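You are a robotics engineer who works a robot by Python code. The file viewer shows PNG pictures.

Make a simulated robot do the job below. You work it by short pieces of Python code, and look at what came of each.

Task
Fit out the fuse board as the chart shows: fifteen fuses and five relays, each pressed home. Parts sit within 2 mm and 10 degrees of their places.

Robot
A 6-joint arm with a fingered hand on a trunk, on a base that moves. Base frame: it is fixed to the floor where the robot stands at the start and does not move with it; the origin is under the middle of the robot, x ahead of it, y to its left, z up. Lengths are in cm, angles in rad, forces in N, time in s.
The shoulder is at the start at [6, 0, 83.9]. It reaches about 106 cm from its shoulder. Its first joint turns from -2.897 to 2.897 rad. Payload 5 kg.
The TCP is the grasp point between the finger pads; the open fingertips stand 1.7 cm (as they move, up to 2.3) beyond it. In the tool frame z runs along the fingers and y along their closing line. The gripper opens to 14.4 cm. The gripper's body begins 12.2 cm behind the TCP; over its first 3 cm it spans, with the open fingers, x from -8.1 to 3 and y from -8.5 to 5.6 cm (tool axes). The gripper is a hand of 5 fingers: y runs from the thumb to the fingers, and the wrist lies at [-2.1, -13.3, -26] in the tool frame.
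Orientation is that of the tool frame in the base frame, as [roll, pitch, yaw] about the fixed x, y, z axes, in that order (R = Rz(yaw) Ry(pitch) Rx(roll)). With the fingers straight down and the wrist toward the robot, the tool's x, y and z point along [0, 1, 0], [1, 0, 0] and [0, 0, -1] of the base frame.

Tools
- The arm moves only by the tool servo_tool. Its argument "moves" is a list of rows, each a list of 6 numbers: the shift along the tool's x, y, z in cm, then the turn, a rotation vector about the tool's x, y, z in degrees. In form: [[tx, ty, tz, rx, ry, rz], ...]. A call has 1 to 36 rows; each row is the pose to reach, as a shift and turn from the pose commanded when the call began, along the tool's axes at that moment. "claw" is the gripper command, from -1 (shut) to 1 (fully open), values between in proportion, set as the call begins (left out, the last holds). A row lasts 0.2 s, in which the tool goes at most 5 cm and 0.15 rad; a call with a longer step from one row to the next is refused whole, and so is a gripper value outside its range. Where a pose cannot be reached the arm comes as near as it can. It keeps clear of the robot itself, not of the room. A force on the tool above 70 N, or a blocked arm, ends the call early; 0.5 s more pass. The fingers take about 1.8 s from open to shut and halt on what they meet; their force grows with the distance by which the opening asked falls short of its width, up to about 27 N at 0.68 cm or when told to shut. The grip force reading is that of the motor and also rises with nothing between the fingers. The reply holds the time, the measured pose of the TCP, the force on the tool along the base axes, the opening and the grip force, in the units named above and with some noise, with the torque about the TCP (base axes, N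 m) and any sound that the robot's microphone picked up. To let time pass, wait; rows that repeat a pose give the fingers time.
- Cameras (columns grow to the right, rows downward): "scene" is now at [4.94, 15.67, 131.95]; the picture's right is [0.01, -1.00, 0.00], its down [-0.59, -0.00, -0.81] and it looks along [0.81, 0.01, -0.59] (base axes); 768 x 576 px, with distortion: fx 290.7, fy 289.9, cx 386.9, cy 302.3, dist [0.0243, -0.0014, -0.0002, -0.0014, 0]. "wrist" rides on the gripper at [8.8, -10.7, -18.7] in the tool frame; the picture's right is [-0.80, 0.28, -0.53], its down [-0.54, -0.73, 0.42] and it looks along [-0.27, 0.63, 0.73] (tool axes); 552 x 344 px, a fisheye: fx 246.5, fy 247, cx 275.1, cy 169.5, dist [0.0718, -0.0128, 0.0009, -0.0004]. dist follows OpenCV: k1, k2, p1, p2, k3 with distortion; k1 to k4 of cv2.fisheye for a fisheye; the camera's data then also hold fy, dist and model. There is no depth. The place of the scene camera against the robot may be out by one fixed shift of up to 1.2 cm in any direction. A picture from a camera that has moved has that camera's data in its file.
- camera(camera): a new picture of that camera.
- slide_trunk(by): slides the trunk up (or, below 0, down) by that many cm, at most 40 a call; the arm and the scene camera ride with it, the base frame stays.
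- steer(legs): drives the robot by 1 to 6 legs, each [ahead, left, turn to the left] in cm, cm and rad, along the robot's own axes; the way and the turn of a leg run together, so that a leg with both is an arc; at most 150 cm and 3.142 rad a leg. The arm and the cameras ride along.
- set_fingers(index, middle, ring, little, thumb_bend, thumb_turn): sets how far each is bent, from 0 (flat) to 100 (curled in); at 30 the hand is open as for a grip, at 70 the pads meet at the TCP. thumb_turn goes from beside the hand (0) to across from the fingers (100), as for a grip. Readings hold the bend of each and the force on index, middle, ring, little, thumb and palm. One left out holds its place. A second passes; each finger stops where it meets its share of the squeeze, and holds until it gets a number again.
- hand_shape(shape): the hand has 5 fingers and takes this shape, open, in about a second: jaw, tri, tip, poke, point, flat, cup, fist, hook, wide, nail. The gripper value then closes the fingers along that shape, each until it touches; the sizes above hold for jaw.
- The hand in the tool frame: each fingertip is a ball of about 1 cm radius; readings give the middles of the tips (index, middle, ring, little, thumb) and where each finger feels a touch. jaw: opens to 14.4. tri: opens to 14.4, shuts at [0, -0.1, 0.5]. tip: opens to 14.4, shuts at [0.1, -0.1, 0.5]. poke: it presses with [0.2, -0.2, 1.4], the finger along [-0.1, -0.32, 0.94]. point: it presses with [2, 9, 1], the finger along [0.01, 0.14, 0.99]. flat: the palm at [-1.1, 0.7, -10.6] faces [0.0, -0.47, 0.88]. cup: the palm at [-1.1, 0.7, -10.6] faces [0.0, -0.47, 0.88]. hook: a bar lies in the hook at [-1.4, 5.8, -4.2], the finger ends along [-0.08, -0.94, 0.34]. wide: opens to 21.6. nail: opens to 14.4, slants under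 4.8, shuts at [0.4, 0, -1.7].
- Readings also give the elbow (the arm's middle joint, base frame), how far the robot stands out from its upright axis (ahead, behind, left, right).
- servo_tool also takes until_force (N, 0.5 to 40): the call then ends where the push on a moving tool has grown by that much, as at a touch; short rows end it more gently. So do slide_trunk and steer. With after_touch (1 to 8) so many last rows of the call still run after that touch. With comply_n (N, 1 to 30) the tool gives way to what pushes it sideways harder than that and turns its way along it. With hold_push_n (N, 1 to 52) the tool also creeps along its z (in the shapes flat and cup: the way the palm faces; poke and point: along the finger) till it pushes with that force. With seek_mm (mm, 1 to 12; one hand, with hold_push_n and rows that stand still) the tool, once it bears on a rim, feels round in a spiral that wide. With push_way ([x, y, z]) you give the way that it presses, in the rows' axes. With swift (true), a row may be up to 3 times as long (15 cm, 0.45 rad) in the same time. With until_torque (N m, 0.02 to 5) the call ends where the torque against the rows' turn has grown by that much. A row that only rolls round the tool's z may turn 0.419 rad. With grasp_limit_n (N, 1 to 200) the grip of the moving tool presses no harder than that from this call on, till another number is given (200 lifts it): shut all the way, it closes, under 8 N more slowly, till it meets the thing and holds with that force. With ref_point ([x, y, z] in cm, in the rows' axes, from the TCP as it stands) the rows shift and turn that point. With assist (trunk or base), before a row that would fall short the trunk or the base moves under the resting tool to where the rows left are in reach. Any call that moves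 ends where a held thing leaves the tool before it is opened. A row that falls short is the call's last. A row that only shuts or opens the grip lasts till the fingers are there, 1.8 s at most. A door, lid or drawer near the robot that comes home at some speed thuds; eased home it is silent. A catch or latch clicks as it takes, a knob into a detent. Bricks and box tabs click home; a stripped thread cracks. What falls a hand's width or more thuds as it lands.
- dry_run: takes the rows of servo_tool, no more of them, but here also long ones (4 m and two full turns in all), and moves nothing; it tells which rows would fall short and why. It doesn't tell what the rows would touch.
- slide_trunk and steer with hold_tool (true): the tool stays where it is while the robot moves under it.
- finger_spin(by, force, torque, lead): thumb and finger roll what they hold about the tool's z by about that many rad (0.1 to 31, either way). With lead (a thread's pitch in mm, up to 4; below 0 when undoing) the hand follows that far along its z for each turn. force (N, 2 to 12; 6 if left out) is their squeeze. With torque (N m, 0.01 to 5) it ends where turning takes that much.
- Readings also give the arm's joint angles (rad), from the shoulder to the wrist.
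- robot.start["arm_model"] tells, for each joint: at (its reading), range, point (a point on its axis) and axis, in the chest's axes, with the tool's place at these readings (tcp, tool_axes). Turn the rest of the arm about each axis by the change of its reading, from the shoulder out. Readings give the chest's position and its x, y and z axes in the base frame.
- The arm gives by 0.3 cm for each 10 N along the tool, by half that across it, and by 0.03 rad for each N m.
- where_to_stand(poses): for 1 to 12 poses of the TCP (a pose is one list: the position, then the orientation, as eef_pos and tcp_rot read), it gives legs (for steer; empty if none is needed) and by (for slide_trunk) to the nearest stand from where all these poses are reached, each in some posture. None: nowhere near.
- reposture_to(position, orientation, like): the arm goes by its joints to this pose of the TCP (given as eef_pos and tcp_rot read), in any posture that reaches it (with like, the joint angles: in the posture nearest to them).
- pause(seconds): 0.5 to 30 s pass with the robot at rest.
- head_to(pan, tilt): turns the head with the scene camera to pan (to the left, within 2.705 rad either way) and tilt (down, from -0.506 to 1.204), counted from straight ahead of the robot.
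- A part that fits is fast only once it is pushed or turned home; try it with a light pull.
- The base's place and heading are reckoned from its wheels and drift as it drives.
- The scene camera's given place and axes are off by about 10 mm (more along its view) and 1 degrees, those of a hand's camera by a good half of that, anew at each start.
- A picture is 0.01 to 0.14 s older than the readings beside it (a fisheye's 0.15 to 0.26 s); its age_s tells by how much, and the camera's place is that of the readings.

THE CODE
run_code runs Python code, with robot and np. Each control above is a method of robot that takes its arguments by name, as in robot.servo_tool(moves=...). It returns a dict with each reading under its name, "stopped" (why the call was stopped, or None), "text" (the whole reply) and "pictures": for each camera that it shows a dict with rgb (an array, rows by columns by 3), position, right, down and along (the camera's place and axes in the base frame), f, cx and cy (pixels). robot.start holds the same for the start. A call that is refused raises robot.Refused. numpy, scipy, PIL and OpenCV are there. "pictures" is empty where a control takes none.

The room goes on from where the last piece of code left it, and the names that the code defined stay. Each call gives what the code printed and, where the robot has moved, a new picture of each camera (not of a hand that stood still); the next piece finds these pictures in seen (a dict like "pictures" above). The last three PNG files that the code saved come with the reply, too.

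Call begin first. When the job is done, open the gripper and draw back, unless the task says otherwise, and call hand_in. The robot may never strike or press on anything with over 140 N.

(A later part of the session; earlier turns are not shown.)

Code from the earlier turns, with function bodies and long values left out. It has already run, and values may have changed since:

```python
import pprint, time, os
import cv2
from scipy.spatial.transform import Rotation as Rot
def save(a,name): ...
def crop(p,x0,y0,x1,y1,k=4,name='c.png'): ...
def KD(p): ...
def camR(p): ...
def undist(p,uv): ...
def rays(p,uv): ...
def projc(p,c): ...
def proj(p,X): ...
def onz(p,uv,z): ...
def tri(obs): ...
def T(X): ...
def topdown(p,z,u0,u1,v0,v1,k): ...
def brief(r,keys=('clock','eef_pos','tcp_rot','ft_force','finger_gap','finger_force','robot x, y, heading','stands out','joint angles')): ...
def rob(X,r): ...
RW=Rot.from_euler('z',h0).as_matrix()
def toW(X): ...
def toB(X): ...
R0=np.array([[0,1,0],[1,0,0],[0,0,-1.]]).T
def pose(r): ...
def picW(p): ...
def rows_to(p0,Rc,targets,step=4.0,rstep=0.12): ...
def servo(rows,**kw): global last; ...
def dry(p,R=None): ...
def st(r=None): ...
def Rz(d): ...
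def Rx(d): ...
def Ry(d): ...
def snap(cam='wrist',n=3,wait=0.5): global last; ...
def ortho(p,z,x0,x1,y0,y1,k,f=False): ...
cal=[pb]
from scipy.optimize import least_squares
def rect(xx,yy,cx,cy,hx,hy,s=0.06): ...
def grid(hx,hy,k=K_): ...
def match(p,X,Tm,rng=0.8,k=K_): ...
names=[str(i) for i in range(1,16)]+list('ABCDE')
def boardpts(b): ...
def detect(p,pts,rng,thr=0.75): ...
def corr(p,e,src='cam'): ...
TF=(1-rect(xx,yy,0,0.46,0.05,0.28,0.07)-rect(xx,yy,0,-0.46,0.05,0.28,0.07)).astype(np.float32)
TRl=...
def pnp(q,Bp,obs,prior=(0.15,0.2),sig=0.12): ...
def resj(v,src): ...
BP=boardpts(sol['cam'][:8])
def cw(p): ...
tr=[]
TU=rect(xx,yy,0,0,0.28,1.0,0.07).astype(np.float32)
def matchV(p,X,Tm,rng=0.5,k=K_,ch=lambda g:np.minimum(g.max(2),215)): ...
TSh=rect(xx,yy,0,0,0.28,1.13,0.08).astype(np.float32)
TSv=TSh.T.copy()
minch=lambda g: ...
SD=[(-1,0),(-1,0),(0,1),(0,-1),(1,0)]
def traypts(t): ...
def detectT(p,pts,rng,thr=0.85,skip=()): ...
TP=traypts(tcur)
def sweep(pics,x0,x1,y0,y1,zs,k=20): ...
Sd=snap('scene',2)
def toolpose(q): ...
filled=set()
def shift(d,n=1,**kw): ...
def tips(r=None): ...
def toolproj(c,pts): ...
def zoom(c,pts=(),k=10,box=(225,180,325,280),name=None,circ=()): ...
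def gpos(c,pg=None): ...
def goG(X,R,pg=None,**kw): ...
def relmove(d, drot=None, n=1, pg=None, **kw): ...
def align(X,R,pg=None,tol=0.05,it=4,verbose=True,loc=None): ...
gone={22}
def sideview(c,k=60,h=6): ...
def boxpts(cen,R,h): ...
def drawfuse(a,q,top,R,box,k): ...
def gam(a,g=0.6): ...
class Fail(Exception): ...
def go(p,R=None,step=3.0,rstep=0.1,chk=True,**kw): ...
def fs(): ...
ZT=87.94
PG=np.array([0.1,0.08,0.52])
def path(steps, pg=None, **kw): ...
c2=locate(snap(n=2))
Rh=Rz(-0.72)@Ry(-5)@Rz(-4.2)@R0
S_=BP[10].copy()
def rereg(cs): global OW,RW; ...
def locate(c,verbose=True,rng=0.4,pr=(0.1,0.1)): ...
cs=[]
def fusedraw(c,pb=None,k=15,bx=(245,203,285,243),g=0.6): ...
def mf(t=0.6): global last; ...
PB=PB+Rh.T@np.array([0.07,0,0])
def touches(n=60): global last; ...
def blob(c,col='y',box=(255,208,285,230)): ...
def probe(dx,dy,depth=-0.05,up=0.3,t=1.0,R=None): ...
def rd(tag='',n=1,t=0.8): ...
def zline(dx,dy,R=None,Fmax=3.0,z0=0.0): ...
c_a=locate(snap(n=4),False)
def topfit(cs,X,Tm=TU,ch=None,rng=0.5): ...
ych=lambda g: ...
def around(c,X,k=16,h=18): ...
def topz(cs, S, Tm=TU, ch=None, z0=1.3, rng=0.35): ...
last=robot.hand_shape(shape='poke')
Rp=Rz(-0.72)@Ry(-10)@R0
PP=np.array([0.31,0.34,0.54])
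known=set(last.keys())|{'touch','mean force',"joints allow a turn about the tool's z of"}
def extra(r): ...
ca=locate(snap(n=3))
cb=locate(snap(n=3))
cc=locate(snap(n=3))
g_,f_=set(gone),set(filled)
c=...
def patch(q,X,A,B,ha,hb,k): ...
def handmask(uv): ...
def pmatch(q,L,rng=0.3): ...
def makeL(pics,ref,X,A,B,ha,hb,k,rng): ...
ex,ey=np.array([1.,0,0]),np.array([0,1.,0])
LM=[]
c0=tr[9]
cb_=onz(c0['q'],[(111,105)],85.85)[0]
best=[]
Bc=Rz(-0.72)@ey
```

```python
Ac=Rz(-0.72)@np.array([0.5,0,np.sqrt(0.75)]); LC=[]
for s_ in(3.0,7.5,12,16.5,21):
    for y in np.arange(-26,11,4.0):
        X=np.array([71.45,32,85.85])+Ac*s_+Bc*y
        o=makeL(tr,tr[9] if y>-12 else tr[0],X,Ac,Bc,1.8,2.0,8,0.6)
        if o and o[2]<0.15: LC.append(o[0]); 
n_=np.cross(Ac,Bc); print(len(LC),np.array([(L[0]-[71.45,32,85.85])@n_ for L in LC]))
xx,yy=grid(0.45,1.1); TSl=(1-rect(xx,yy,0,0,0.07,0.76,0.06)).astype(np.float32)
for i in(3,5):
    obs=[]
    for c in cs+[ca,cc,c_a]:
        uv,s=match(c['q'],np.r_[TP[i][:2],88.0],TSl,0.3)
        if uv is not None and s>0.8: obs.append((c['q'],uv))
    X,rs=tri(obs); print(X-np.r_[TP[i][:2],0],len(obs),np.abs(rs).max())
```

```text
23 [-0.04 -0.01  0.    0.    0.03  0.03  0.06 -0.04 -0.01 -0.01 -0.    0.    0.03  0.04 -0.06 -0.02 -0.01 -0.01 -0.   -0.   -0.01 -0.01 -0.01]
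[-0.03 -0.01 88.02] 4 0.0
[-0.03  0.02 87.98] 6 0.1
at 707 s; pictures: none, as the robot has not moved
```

```python
def feats(q,rg):
    X=[];U=[];Sg=[]
    def add(x,uv,sg): X.append(x);U.append(uv);Sg.append(sg)
    def vis(x,h=0.9): return ((x-q['position'])@q['along'])>3 and not handmask(proj(q,[x+[0,h,0],x-[0,h,0]])).any()
    for i,x in enumerate(TP):
        if not vis(x): continue
        if i in gone:
            if i<18:
                x=np.array([x[0]-0.02,x[1],88.0]); uv,s=match(q,x,TSl,rg)
                if uv is not None and s>0.85: add(x,uv,0.12)
        else:
            uv,s=matchV(q,x,TU,rg) if i<18 else matchV(q,x,TSh if SD[i-18][0] else TSv,rg,ch=minch)
            if uv is not None and s>0.85: add(x,uv,0.25)
    for i,x in enumerate(BP):
        if i in filled or not vis(x): continue
        uv,s=match(q,x,TF if i<15 else TRl,rg)
        if uv is not None and s>0.8: add(x,uv,0.1)
    for L in LM:
        uv,s=pmatch(q,L,rg)
        if uv is not None and s>0.85: add(L[0],uv,0.1)
    for L in LC:
        uv,s=pmatch(q,L,rg+0.15)
        if uv is not None and s>0.85: add(L[0],uv,0.2)
    return np.array(X),np.array(U),np.array(Sg)[:,None]
def locate(c,verbose=True,rng=0.45,pr=(0.12,0.15)):
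    q0=cw(c); q=q0
    for rg in (rng,0.2):
        X,uv,sg=feats(q,rg)
        if len(X)<4: print('few landmarks',len(X)); q=q0; s=None; break
        def res(e): return np.r_[((proj(corr(q0,e),X)-uv)/sg).ravel(),e[:3]/pr[0],e[3:]/pr[1]]
        s=least_squares(res,np.zeros(6),loss='soft_l1',f_scale=2); s=least_squares(res,s.x,loss='cauchy',f_scale=2); q=corr(q0,s.x)
    c['q']=q; c['vp'],c['vR']=toolpose(q); c['n']=len(X)
    if verbose: print('  vis',c['vp'],np.degrees(Rot.from_matrix(c['vR']@R0.T).as_rotvec()),'vis-read',c['vp']-c['tp'],'n',c['n'],'res',None if s is None else np.median(np.abs(s.fun[:-6])).round(2))
    return c
for c in (c_a,ca,cb,c2):
    o=c['vp'].copy(); t0=time.time(); locate(c); print('   change',c['vp']-o,time.time()-t0)
heard=[]
def servo(rows,**kw):
    global last
    last=robot.servo_tool(moves=rows,**kw)
    if last.get('heard'): heard.append((last['clock'],last['heard'])); print('   HEARD',last['heard'])
    return last
def snap(cam='wrist',n=3,wait=0.5):
    global last
    if wait:
        last=robot.pause(seconds=wait)
        if last.get('heard'): heard.append((last['clock'],last['heard'])); print('   HEARD',last['heard'])
    ps=[robot.camera(camera=cam) for i in range(n)]
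    p=picW(ps[-1]['pictures'][cam])
    p['f32']=np.mean([q['pictures'][cam]['rgb'].astype(np.float32) for q in ps],0)
    p['rgb']=np.clip(p['f32']+0.5,0,255).astype(np.uint8)
    p['tp'],p['tR']=pose(last); p['r']={k:v for k,v in last.items() if k not in('pictures','text')}
    return p
def held():
    t=last.get('touch'); ff=last['finger forces']
    return bool(t and t[0] and t[4] and ff[0]>1.5 and ff[4]>1.5)
H={}
def pick_fuse(i,roll=0):
    global last,PB,Rh
    F0=TP[i]-[0.02,0,0]; Rg=Rz(-0.72)@Ry(0.2)@Rx(roll)@Rz(-4.2)@R0; Rh=Rz(-0.72)@Ry(-5)@Rx(roll)@Rz(-4.2)@R0
    p=pose(last)[0]
    if p[2]<95: go([p[0],p[1],95.5],pose(last)[1])
    if last['shape']!='tip':
        p=pose(last)[0]; go([min(p[0],56),p[1],max(p[2],98)],R0); last=robot.hand_shape(shape='tip'); servo([[0]*6]*2,claw=-0.85)
    goG([F0[0],F0[1],94.5],Rg,claw=-0.85)
    goG([F0[0],F0[1],90.8],Rg); c=align([F0[0],F0[1],90.8],Rg,verbose=False)
    if not 0.7<last['finger_gap']<1.5: raise Fail('gap %s'%last['finger_gap'])
    r=shift([0,0,-1.25],3,until_force=4)
    if r['stopped']: raise Fail('early touch')
    c=align([F0[0],F0[1],89.52],Rg,tol=0.05,verbose=False,it=5); e=gpos(c)-F0
    shift([0,0,89.25-gpos(c)[2]],2)
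    c1=locate(snap(n=2),False); e=gpos(c1)-F0; print('at grasp',e,'Fz',last['mean force'][2])
    if abs(e[0])>0.1 or abs(e[1])>0.15:
        relmove([-e[0],-e[1],0]); c1=locate(snap(n=2),False); e=gpos(c1)-F0; print('at grasp',e,'Fz',last['mean force'][2])
    servo([[0]*6]*2,claw=-1,grasp_limit_n=4,hold_push_n=3); fs()
    if not held(): raise Fail('no grip')
    Z=[0,0,0]; A=[0,-5.2,0]
    path([([0,0,0.5],Z),([0,0,0.95],Z),([-0.35,0,0.95],[0,-2.6,0]),([-0.7,0,0.9],A),([-0.7,0,0.65],A),([-0.7,0,0.45],A),([-0.7,0,0.25],A),([-0.7,0,0.1],A)]); gone.add(i)
    c2=locate(snap(n=2),False); g=gpos(c2); Fz=last['mean force'][2]; print('pushed up',g-F0,'over tray',g[2]-ZT,'Fz',Fz); fs()
    H.update(c1=c1,c2=c2)
    if not held() or Fz<1.0: raise Fail('push-up odd')
    PB=PG+Rh.T@np.array([-0.04,-e[1],-(g[2]-ZT)+0.03])
    shift([0,0,0.5],2,grasp_limit_n=5); c3=snap(n=2,wait=1.5); fs(); H['c3']=c3
    if not held(): raise Fail('lost')
    shift([0,0,93.0-ZT-0.5],3)
def insert_fuse(j,dx=0,dy=0,move=True):
    global S_
    S_=BP[j].copy()
    if move:
        goG([S_[0],S_[1],93.0],Rh,PB); goG(S_+[dx,dy,0.6],Rh,PB)
    c=align(S_+[dx,dy,0.45],Rh,PB,tol=0.05,verbose=False); H['c4']=c; print('hover',gpos(c,PB)-S_,c['n'])
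    if not held(): raise Fail('lost')
    n0=len(heard); tot=0.55
    shift([0,0,-0.55],3,grasp_limit_n=12)
    for k in range(12):
        c=locate(snap(n=1),False); F=np.array(last['mean force'])@RW; g=gpos(c,PB)-S_
        print('   ',g,F)
        if len(heard)>n0 or F[2]>13 or (F[2]>7 and g[2]>-0.25): break
        d=np.r_[np.clip(F[:2]*0.03,-0.06,0.06),-0.22]; shift(d); tot+=0.22
    H['c5']=c; snapd=len(heard)>n0
    if snapd: shift([0,0,-0.15]); tot+=0.15; F=mf(0.5)
    deep=g[2]<-0.3
    # ease off, then a light pull
    shift([0,0,0.052*F[2]],2)
    for k in range(6):
        F=mf(0.5)
        if F[2]<-1.5: break
        shift([0,0,0.1])
    c=locate(snap(n=1),False); g=gpos(c,PB)-S_; print('pull',g,F)
    if F[2]>-1.2 or g[2]>-0.2: raise Fail('not held by the socket')
    shift([0,0,-0.12]); servo([[0]*6]*3,claw=-0.85); filled.add(j)
    shift([0,0,3.5],3); print('socket',names[j],'snap' if snapd else 'NO SNAP'); return snapd
def show(keys=('c1','c2','c3','c4','c5'),name='a.png'):
    save(np.hstack([gam(zoom(H[k],k=8,box=(240,200,288,248))) for k in keys if k in H]),name)
seated={10}
try:
    pick_fuse(4)
    if insert_fuse(12): seated.add(12)
finally: show()
```

```text
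vis [49.4   1.39 91.71] [-0.02 -5.44 -4.96] vis-read [ 0.01  0.06 -0.02] n 24 res 0.37
   change [-0.   -0.01 -0.01] 0.45055365562438965
  vis [51.81 -7.09 96.43] [ 0.14 -4.88 -4.79] vis-read [-0.01  0.01 -0.08] n 31 res 0.34
   change [ 0.03 -0.02 -0.04] 0.5428357124328613
  vis [ 57.96 -12.03  95.23] [ 0.26 -5.01 -4.71] vis-read [-0.06  0.04  0.03] n 33 res 0.44
   change [-0.   -0.01  0.  ] 0.48358917236328125
  vis [47.99 23.61 89.93] [ 0.29 -4.76 -5.  ] vis-read [-0.19 -0.09 -0.12] n 31 res 0.22
   change [0. 0. 0.] 0.4861440658569336
at grasp [-0.02  0.08  0.01] Fz 0.33
    t 722.6 G [48.92 19.16 89.36] F [-0.79 -0.38  4.2 ] gap 0.01 gf 4.0 ff 6.7 4.6 touch [0.28, 0.54, 1.04] [0.04, -0.34, 0.54] tips [0.19, 0.96, 0.52] [0.01, -1.26, 0.45]  []
pushed up [-0.76  0.15  0.08] over tray 1.3736338114557043 Fz 2.6
    t 724.9 G [48.16 18.95 89.41] F [-0.51  0.16  2.6 ] gap 0.0 gf 4.5 ff 3.2 5.5 touch [0.15, 0.2, 0.34] [0.31, -0.79, 1.05] tips [0.19, 0.96, 0.52] [-0.02, -1.09, 0.36]  []
    t 727.2 G [48.17 18.94 89.71] F [ 0.25  0.04 -0.14] gap 0.08 gf 4.9 ff 4.4 4.6 touch [0.19, 0.23, 0.46] [0.12, -0.17, 0.23] tips [0.15, 0.9, 0.58] [0.12, -1.06, 0.41]  []
hover [0.01 0.03 0.49] 26
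    [ 0.11  0.07 -0.02] [0.01 0.11 0.59]
    [ 0.12  0.08 -0.06] [-0.3  -0.78  4.27]
    [ 0.08  0.04 -0.1 ] [0.28 1.19 8.03]
pull [0.06 0.05 0.46] [-0.08 -0.17 -0.23]
Traceback (most recent call last):
  File "code57", line 119, in <module>
    if insert_fuse(12): seated.add(12)
       ~~~~~~~~~~~^^^^
  File "code57", line 111, in insert_fuse
    if F[2]>-1.2 or g[2]>-0.2: raise Fail('not held by the socket')
                               ^^^^^^^^^^^^^^^^^^^^^^^^^^^^^^^^^^^^
Fail: not held by the socket
at 744 s; pictures: scene, wrist, a.png
```

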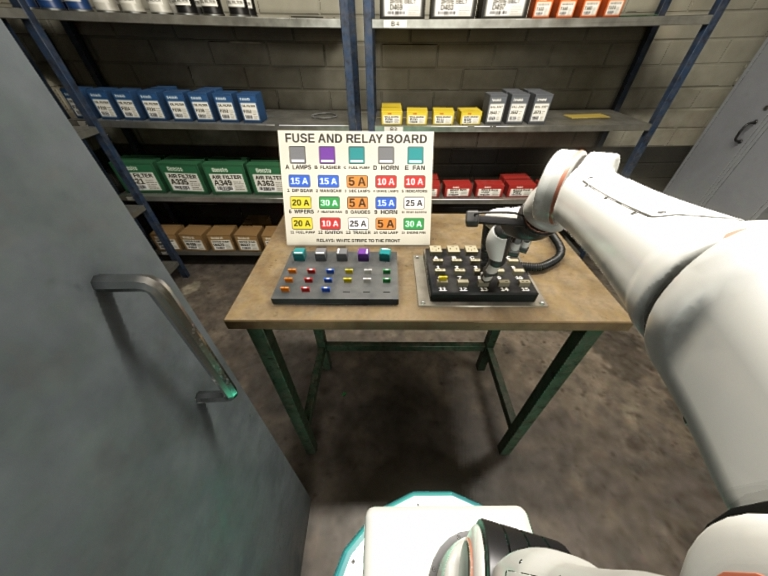

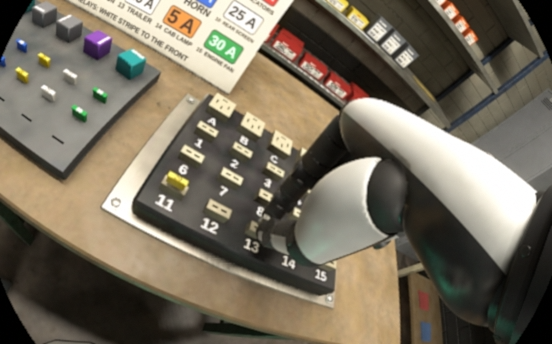

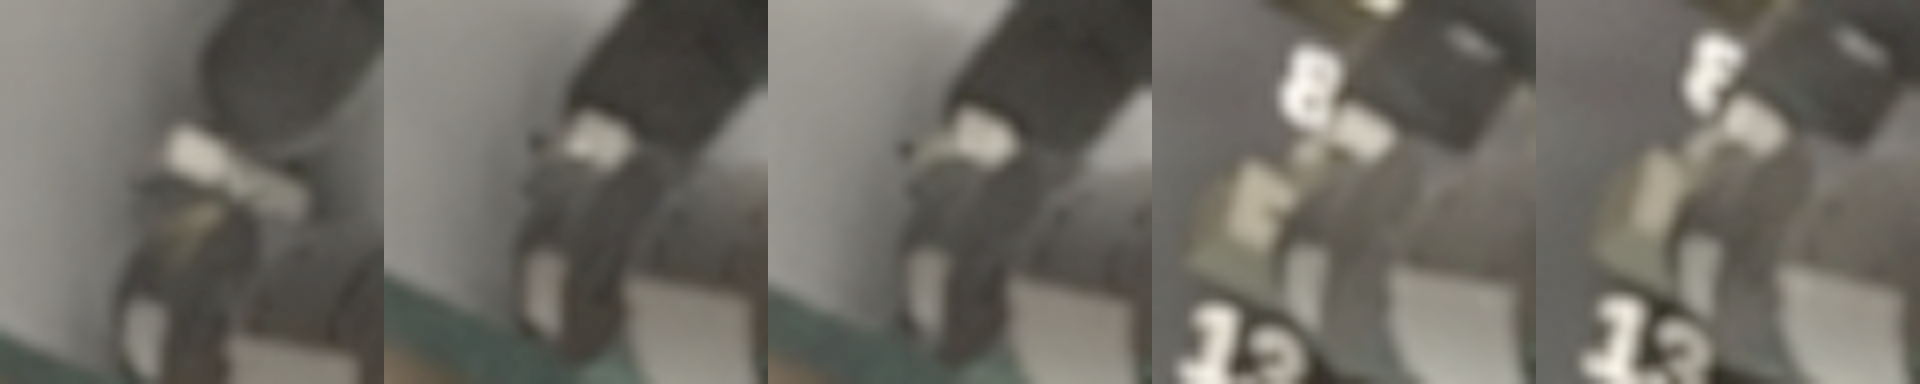

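```python
def tmean(n=8):
    global last
    T_=[]
    for i in range(n):
        last=robot.pause(seconds=0.5); t=last.get('touch')
        if t and t[0] and t[4]: T_.append([t[0],t[4]])
    if len(T_)<n-1: raise Fail('lost')
    return np.mean(T_,0)
def try_insert(j,dx,dy,pb):
    c=align(S_+[dx,dy,0.3],Rh,pb,tol=0.04,verbose=False,it=5); H['c4']=c; log=[]
    if not held(): raise Fail('lost')
    n0=len(heard); tot=0.33
    shift([0,0,-0.33],2)
    for k in range(14):
        c=locate(snap(n=1),False); F=np.array(last['mean force'])@RW; g=gpos(c,pb)-S_
        log.append('(%.2f %.2f %.2f | %.1f %.1f %.1f)'%(*g,*F))
        if len(heard)>n0 or F[2]>14 or (F[2]>6.5 and g[2]>H['rim']-0.15): break
        d=np.r_[np.clip(F[:2]*0.025,-0.05,0.05),-0.2]; shift(d); tot+=0.2
    print('   try',dx,dy,' '.join(log))
    H['c5']=c; snapd=len(heard)>n0
    if not snapd and g[2]>H['rim']-0.25:
        H['rim']=min(H['rim'],g[2]+0.06); shift([0,0,tot],3); return None
    if snapd: shift([0,0,-0.15]); F=mf(0.5)
    shift([0,0,0.052*F[2]],2)
    for k in range(6):
        F=mf(0.5)
        if F[2]<-1.5: break
        shift([0,0,0.1])
    c=locate(snap(n=1),False); g=gpos(c,pb)-S_; print('   pull',g,F)
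    if F[2]>-1.2 or g[2]>-0.15: raise Fail('not held by the socket')
    shift([0,0,-0.12]); servo([[0]*6]*3,claw=-0.85); filled.add(j)
    shift([0,0,3.5],3); print('socket',names[j],'snap' if snapd else 'NO SNAP'); return snapd
def insert_fuse(j,move=True):
    global S_
    S_=BP[j].copy(); H['rim']=0.0
    if move:
        goG([S_[0],S_[1],93.0],Rh,PB); goG(S_+[0,0,0.7],Rh,PB)
    servo([[0]*6]*2,grasp_limit_n=11)
    for dx,dy in ((0,0),(-0.13,0),(0.13,0),(-0.25,0),(0.25,0),(0,0.2),(0,-0.2)):
        m=tmean(6); ty=m[:,1].mean(); pb=PB+[0,ty+0.06,0]; print('   touch',m.round(2).tolist(),'ty',round(ty,3))
        s=try_insert(j,dx,dy,pb)
        if s is not None:
            if s: seated.add(j)
            return s
    raise Fail('slot not found')
try: insert_fuse(12,move=False)
finally: show()
```

```text
touch [[0.09, 0.21, 0.42], [0.1, -0.22, 0.38]] ty -0.006
   HEARD snap
   try 0 0 (-0.06 -0.00 0.05 | 1.5 0.1 1.4) (-0.04 -0.06 -0.07 | 0.4 -0.0 3.2) (-0.01 -0.03 -0.14 | -0.7 -0.1 5.2) (0.01 -0.03 -0.28 | -1.2 -0.4 7.1) (-0.04 -0.05 -0.40 | 0.2 -0.8 8.9) (-0.06 -0.06 -0.45 | 0.5 -0.6 10.6) (-0.01 -0.06 -0.70 | -0.9 -0.3 9.9)
   pull [-0.02 -0.07 -0.6 ] [ 0.65 -1.12 -3.65]
socket 13 snap
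at 764 s; pictures: scene, wrist, a.png
```

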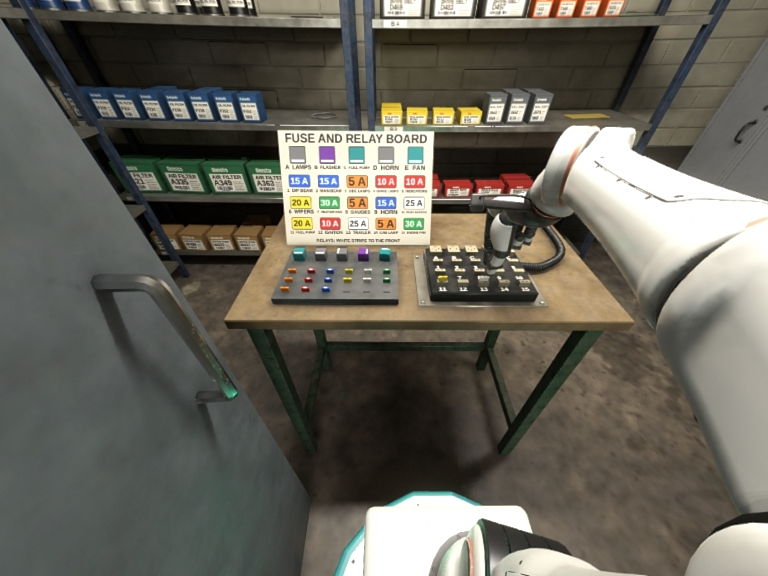

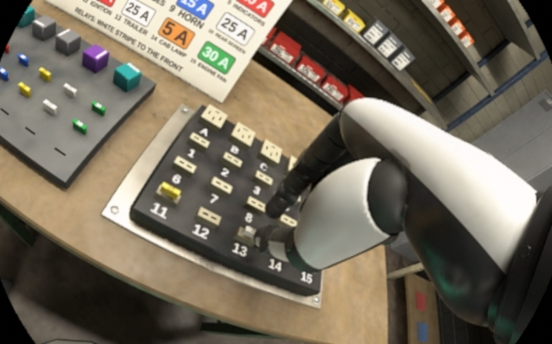

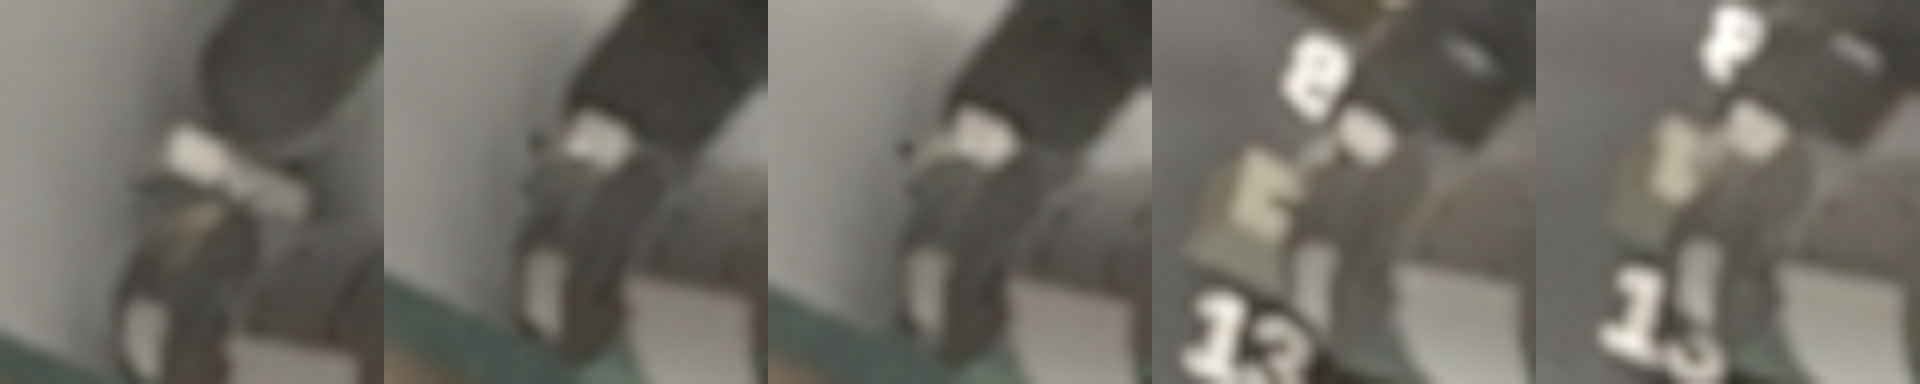

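```python
def do(i,j,roll=0):
    print('== fuse',i,'-> socket',names[j])
    try:
        pick_fuse(i,roll); insert_fuse(j)
    finally: show(name='f%d.png'%j)
do(2,8); do(1,11)
```

```text
== fuse 2 -> socket 9
at grasp [-0.03  0.04  0.03] Fz -0.11
    t 774.7 G [48.93 28.37 89.34] F [ 0.29 -0.13  3.  ] gap 0.0 gf 4.2 ff 6.8 5.1 touch [0.21, 0.56, 0.82] [0.11, -0.22, 0.63] tips [0.19, 1.07, 0.63] [0.0, -1.17, 0.51]  []
pushed up [-0.67  0.03  0.13] over tray 1.4199876565564153 Fz 2.97
    t 777.2 G [48.34 28.38 89.35] F [-0.29  0.19  2.97] gap 0.0 gf 4.4 ff 4.5 6.1 touch [0.11, 0.3, 0.35] [0.15, -0.49, 0.71] tips [0.13, 1.05, 0.58] [0.0, -1.17, 0.51]  []
    t 779.6 G [48.33 28.39 89.84] F [0.05 0.21 0.  ] gap 0.0 gf 4.9 ff 5.3 5.4 touch [0.23, 0.21, 0.36] [0.15, -0.27, 0.32] tips [0.13, 1.05, 0.58] [0.0, -1.17, 0.51]  []
   touch [[0.09, 0.3, 0.39], [0.12, -0.2, 0.28]] ty 0.052
   HEARD snap
   try 0 0 (-0.03 0.01 0.07 | 1.1 0.1 0.8) (0.01 0.02 -0.07 | 0.1 -0.2 2.5) (-0.01 0.03 -0.15 | 0.8 -0.2 4.0) (0.02 0.02 -0.28 | -0.4 -0.4 6.4) (-0.01 0.02 -0.36 | 0.8 -0.5 7.7) (-0.00 0.01 -0.47 | 0.8 -0.5 10.1) (0.02 -0.00 -0.72 | -0.8 -0.5 9.8)
   pull [ 0.03 -0.01 -0.63] [ 0.01 -0.13 -3.27]
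socket 9 snap
== fuse 1 -> socket 12
at grasp [-0.04 -0.    0.02] Fz 1.35
    t 820.4 G [49.11 33.12 89.29] F [ 0.54 -0.3   2.24] gap 0.11 gf 4.3 ff 5.9 4.1 touch [0.33, 0.65, 0.97] [0.12, -0.29, 0.52] tips [0.22, 1.11, 0.63] [0.0, -1.2, 0.29]  []
pushed up [-0.76  0.09  0.17] over tray 1.46250419938022 Fz 3.17
    t 822.8 G [48.36 33.23 89.46] F [0.23 0.23 3.17] gap 0.14 gf 3.7 ff 4.3 3.8 touch [0.12, 0.27, 0.41] [0.12, -0.18, 0.31] tips [0.16, 0.9, 0.53] [0.0, -1.2, 0.29]  []
    t 825.0 G [48.22 33.2  89.67] F [-0.09  0.16 -0.12] gap 0.16 gf 5.0 ff 4.8 4.8 touch [0.16, 0.25, 0.42] [0.08, -0.28, 0.51] tips [0.16, 0.9, 0.53] [0.18, -1.15, 0.4]  []
   touch [[0.08, 0.42, 0.31], [0.11, -0.04, 0.31]] ty 0.187
   HEARD snap
   try 0 0 (0.01 0.05 0.01 | 1.3 0.2 0.9) (0.02 0.08 -0.10 | 0.8 -0.3 2.3) (0.06 0.04 -0.24 | 0.2 -0.6 4.5) (0.06 0.06 -0.27 | 1.4 -0.3 8.5) (0.07 0.06 -0.36 | 0.6 -0.7 10.2) (0.05 0.06 -0.56 | 1.6 -1.0 9.9) (0.09 0.07 -0.80 | 0.1 -1.1 11.1)
   pull [ 0.13 -0.08 -0.75] [ 1.47 -0.49 -4.58]
socket 12 snap
at 852 s; pictures: scene, wrist, f8.png, f11.png
```

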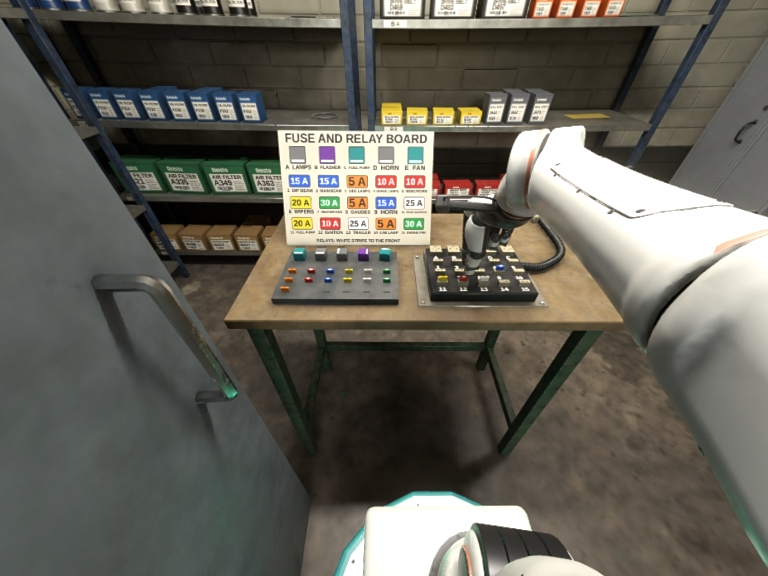

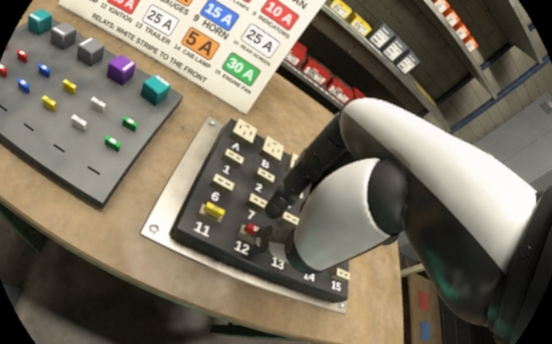

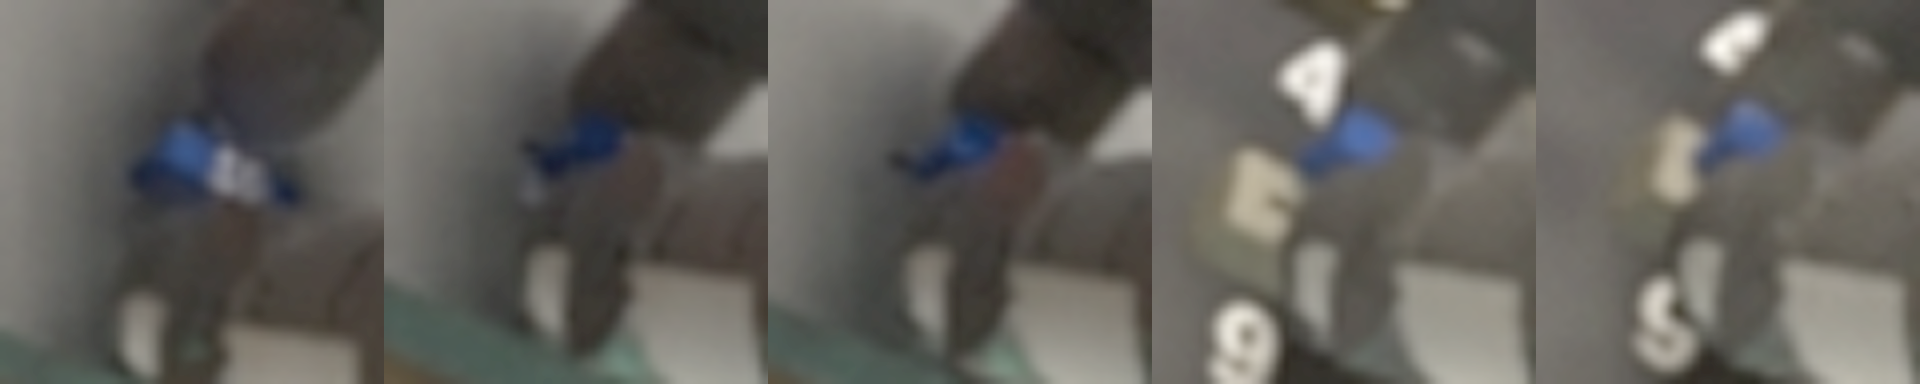

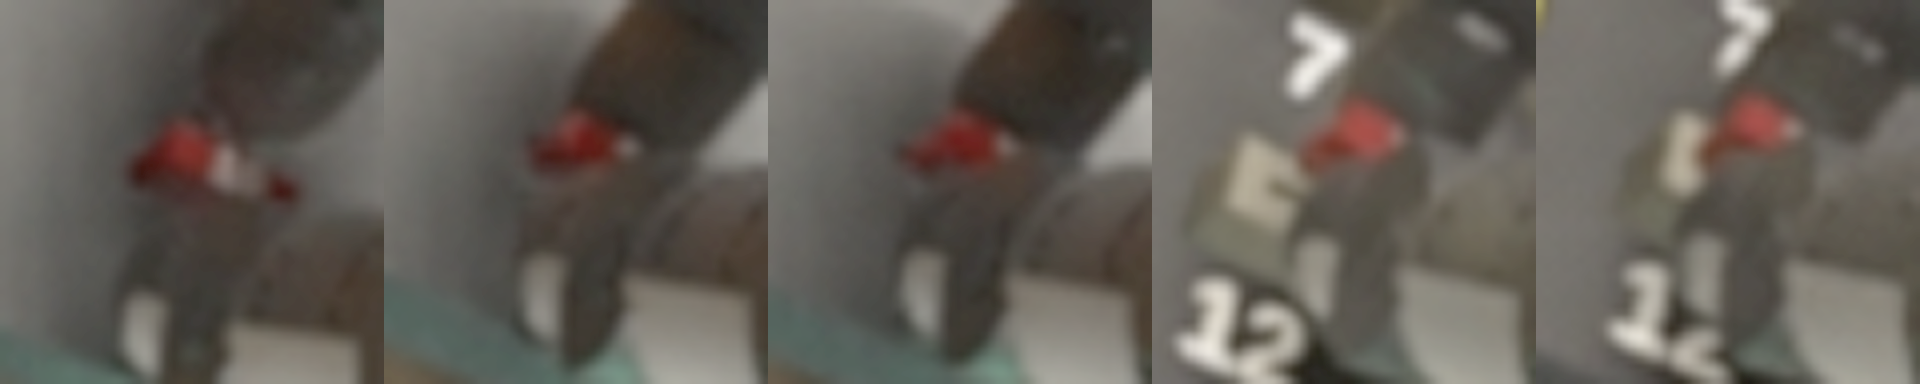

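```python
Ro=Rz(-0.72)@Ry(-5)@Rx(8)@Rz(-4.2)@R0
go([50,0,97],R0); goG([48.4,31,95],Ro); st()
last=robot.head_to(pan=0.55,tilt=0.45); Se=snap('scene',2)
g=Se['f32'].mean(2); 
save(Se['rgb'],'a.png'); print(Se['position'])
```

```text
t 856.3 p [48.48 31.03 95.64] rot [ 8.37 -4.64 -4.57] F [ 0.15 -0.71  0.7 ] gap 1.28 gf 0.1 q [-0.66, -0.068, 0.0, 1.775, -0.764, 0.988, 0.749] elbow [  0.17   0.83 121.61] chest [-7.03  0.12 86.2 ] stop None
[ -3.01  21.81 136.17]
at 858 s; pictures: scene, wrist, a.png
```

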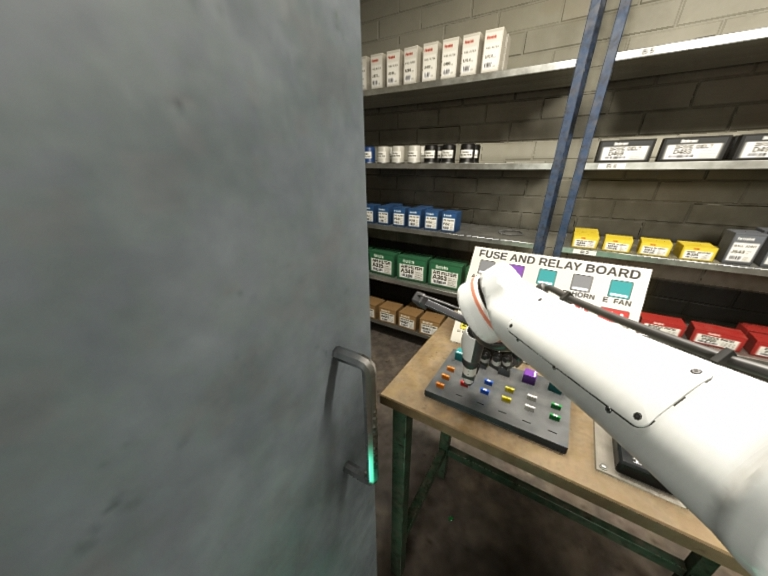

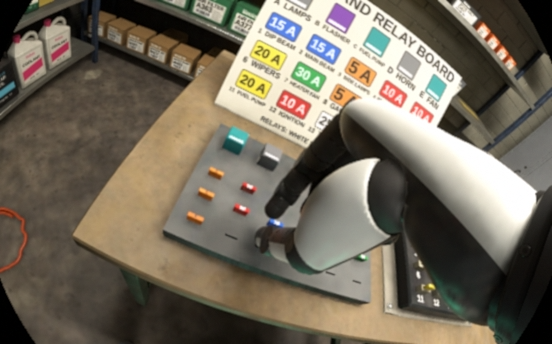

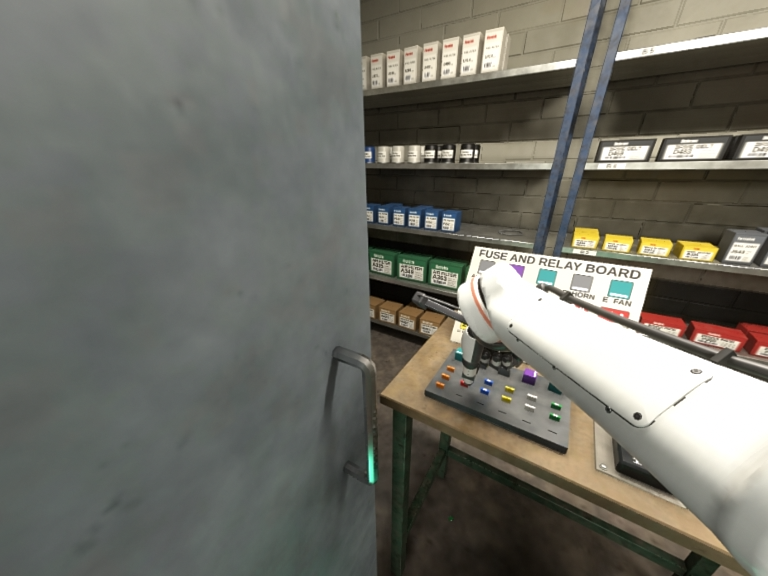

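```python
d1=rays(Sd,[(393,300)])[0][:2]; d2=rays(Se,[(368,280)])[0][:2]
t=np.linalg.solve(np.c_[d1,-d2],Se['position'][:2]-Sd['position'][:2]); print('door edge',Sd['position'][:2]+t[0]*d1)
goG([48.4,37.7,95],Rz(-0.72)@Ry(-5)@Rx(6)@Rz(-4.2)@R0,step=1.5,until_force=6); st(); Se2=snap('scene',1); save(Se2['rgb'],'a.png')
last=robot.head_to(pan=0.0,tilt=0.75)
do(0,13,roll=6)
```

```text
door edge [33.13 47.45]
t 861.2 p [48.11 37.48 95.46] rot [ 6.02 -4.67 -4.49] F [-0.13 -0.06  0.9 ] gap 1.28 gf 0.0 q [-0.789, 0.065, 0.0, 1.628, -0.89, 1.115, 0.827] elbow [  2.88   4.17 121.21] chest [-6.98  0.24 86.15] stop None
== fuse 0 -> socket 14
at grasp [ 0.02  0.02 -0.08] Fz -0.01
    t 870.6 G [49.1  37.71 89.2 ] F [-0.17  0.16  3.97] gap 0.3 gf 3.9 ff 5.1 5.7 touch [0.19, 0.52, 0.82] [-0.03, -0.71, 0.91] tips [0.25, 1.07, 0.46] [0.03, -1.21, 0.32]  []
pushed up [-0.71  0.08  0.01] over tray 1.3021041627050352 Fz 4.2
    t 873.0 G [48.49 37.77 89.37] F [-1.07 -0.23  4.2 ] gap 0.45 gf 4.3 ff 3.3 6.4 touch [0.08, 0.29, 0.26] [0.14, -0.79, 0.88] tips [0.23, 1.02, 0.48] [-0.02, -1.06, 0.38]  []
    t 875.2 G [48.37 37.82 89.76] F [ 0.03  0.02 -0.12] gap 0.31 gf 5.3 ff 3.7 3.7 touch [0.16, 0.25, 0.32] [0.04, -0.14, 0.26] tips [0.23, 1.02, 0.48] [-0.02, -1.06, 0.38]  []
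   touch [[0.21, 0.29, 0.39], [0.09, -0.11, 0.26]] ty 0.091
   HEARD snap
   try 0 0 (0.03 0.01 0.10 | -0.8 0.1 1.4) (0.04 0.10 -0.04 | -1.4 -0.4 3.2) (0.00 0.02 -0.13 | -0.2 0.2 5.3) (0.03 0.04 -0.22 | -0.8 -0.0 7.1) (0.04 0.04 -0.32 | -1.2 0.1 8.4) (0.02 0.04 -0.42 | -2.0 -0.1 10.5) (-0.01 0.04 -0.68 | -0.2 0.1 10.3)
   pull [ 0.04  0.04 -0.57] [ 0.58 -0.98 -3.26]
socket 14 snap
at 906 s; pictures: scene, wrist, a.png, f13.png
```

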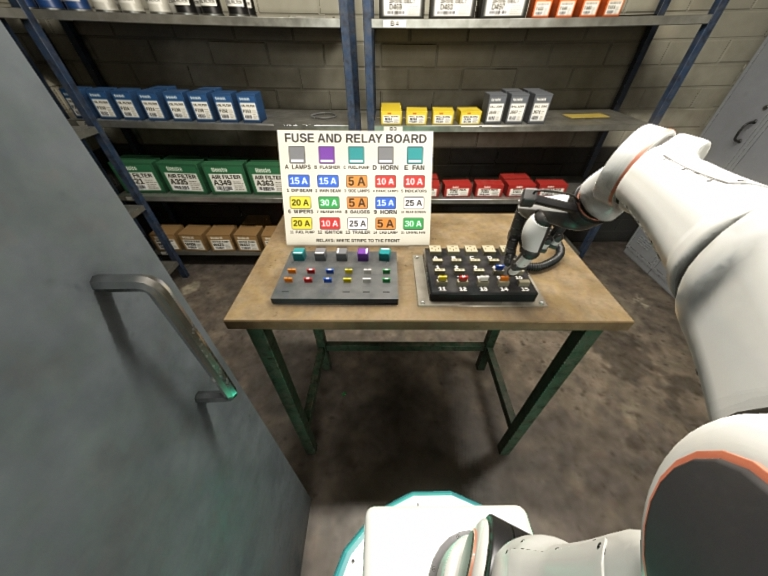

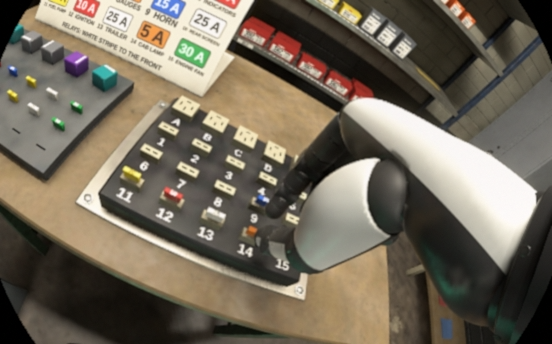

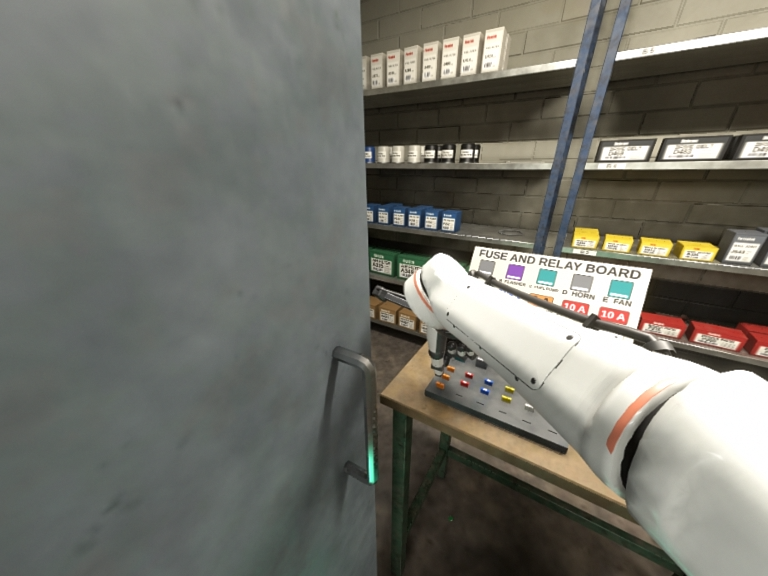

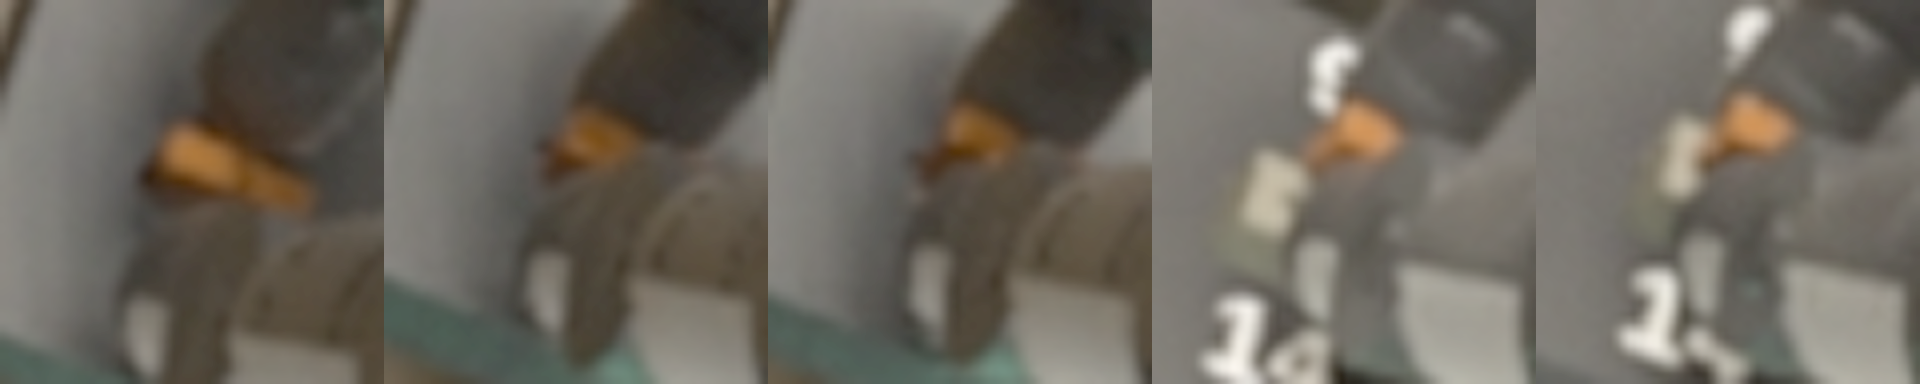

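```python
do(6,7,roll=6); do(7,3,roll=6); do(8,0,roll=6)
```

```text
== fuse 6 -> socket 8
at grasp [-0.04 -0.03 -0.03] Fz 0.35
    t 919.6 G [52.59 37.69 89.31] F [-0.01  0.14  4.31] gap 0.0 gf 3.8 ff 6.0 5.1 touch [0.2, 0.48, 0.9] [0.02, -0.38, 0.61] tips [0.15, 1.02, 0.65] [0.01, -1.14, 0.47]  []
pushed up [-0.61 -0.02  0.08] over tray 1.3710917557439188 Fz 5.11
    t 922.0 G [52.   37.76 89.33] F [ 0.53 -0.28  5.11] gap 0.0 gf 4.3 ff 5.5 4.5 touch [0.11, 0.2, 0.74] [0.08, -0.46, 0.53] tips [0.15, 1.02, 0.65] [0.01, -1.14, 0.47]  []
    t 924.3 G [51.9  37.53 89.65] F [ 0.12 -0.    0.16] gap 0.04 gf 5.2 ff 4.6 4.2 touch [0.15, 0.25, 0.43] [0.11, -0.2, 0.26] tips [0.15, 1.02, 0.65] [0.06, -1.19, 0.49]  []
   touch [[0.18, 0.3, 0.3], [0.13, -0.19, 0.27]] ty 0.052
   HEARD snap
   try 0 0 (0.04 0.08 0.06 | 0.1 0.1 1.2) (0.06 0.08 -0.08 | -0.7 -0.3 3.4) (0.02 0.01 -0.13 | 0.4 0.4 4.6) (0.02 0.03 -0.26 | 0.5 -0.3 6.8) (0.07 0.03 -0.37 | -0.3 -0.0 7.3) (0.10 0.03 -0.44 | -1.3 -0.3 9.7) (0.07 0.03 -0.67 | -0.4 -0.3 8.7)
   pull [ 0.1   0.   -0.63] [-0.58  0.43 -3.19]
socket 8 snap
== fuse 7 -> socket 4
at grasp [ 0.02  0.05 -0.03] Fz 1.09
    t 964.6 G [52.55 32.99 89.19] F [ 0.61 -0.5   2.49] gap 0.16 gf 4.0 ff 5.8 4.2 touch [0.26, 0.63, 0.92] [0.1, -0.32, 0.57] tips [0.27, 0.97, 0.55] [0.01, -1.24, 0.39]  []
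pushed up [-0.67  0.04  0.01] over tray 1.3034266983215304 Fz 3.03
    t 967.0 G [51.93 32.88 89.35] F [-0.62 -0.32  3.03] gap 0.25 gf 3.8 ff 4.2 5.8 touch [0.15, 0.24, 0.3] [0.24, -0.57, 0.68] tips [0.27, 0.97, 0.55] [0.03, -1.04, 0.39]  []
    t 969.3 G [51.75 33.01 89.68] F [ 0.02 -0.14 -0.04] gap 0.02 gf 4.8 ff 4.2 4.5 touch [0.24, 0.36, 0.3] [0.07, -0.23, 0.28] tips [0.27, 0.97, 0.55] [0.03, -1.04, 0.39]  []
   touch [[0.21, 0.22, 0.33], [0.1, -0.2, 0.28]] ty 0.013
   HEARD snap
   try 0 0 (0.00 -0.03 0.05 | 0.0 -0.2 2.0) (0.02 -0.02 -0.06 | 0.6 -0.1 3.9) (0.05 -0.10 -0.14 | -1.0 0.0 6.3) (0.01 -0.04 -0.27 | -0.1 -0.6 7.6) (-0.00 -0.07 -0.32 | 0.2 -0.1 9.1) (0.02 -0.08 -0.56 | -1.3 -0.9 9.5)
   pull [ 0.06 -0.04 -0.5 ] [-1.71 -2.29 -1.94]
socket 4 snap
== fuse 8 -> socket 1
at grasp [ 0.01 -0.03  0.03] Fz 0.21
    t 1008.9 G [52.52 28.31 89.25] F [ 0.66 -0.58  3.49] gap 0.0 gf 4.3 ff 7.1 6.1 touch [0.15, -0.12, 0.72] [0.0, -0.81, 0.7] tips [0.19, 0.55, 0.56] [0.01, -1.62, 0.43]  []
pushed up [-0.59  0.02  0.69] over tray 1.9859656928513658 Fz 12.38
    t 1011.5 G [52.01 28.28 89.91] F [ 1.35 -0.58 12.38] gap 0.0 gf 3.7 ff 15.8 0.0 touch [0.19, 0.26, 1.1] None tips [0.38, 0.31, 0.48] [-0.04, -0.99, 0.48]  []
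Traceback (most recent call last):
  File "code62", line 2, in <module>
    do(6,7,roll=6); do(7,3,roll=6); do(8,0,roll=6)
                                    ~~^^^^^^^^^^^^
  File "code59", line 5, in do
    pick_fuse(i,roll); insert_fuse(j)
    ~~~~~~~~~^^^^^^^^
  File "code57", line 82, in pick_fuse
    if not held() or Fz<1.0: raise Fail('push-up odd')
                             ^^^^^^^^^^^^^^^^^^^^^^^^^
Fail: push-up odd
at 1012 s; pictures: scene, wrist, f7.png, f3.png, f0.png
```

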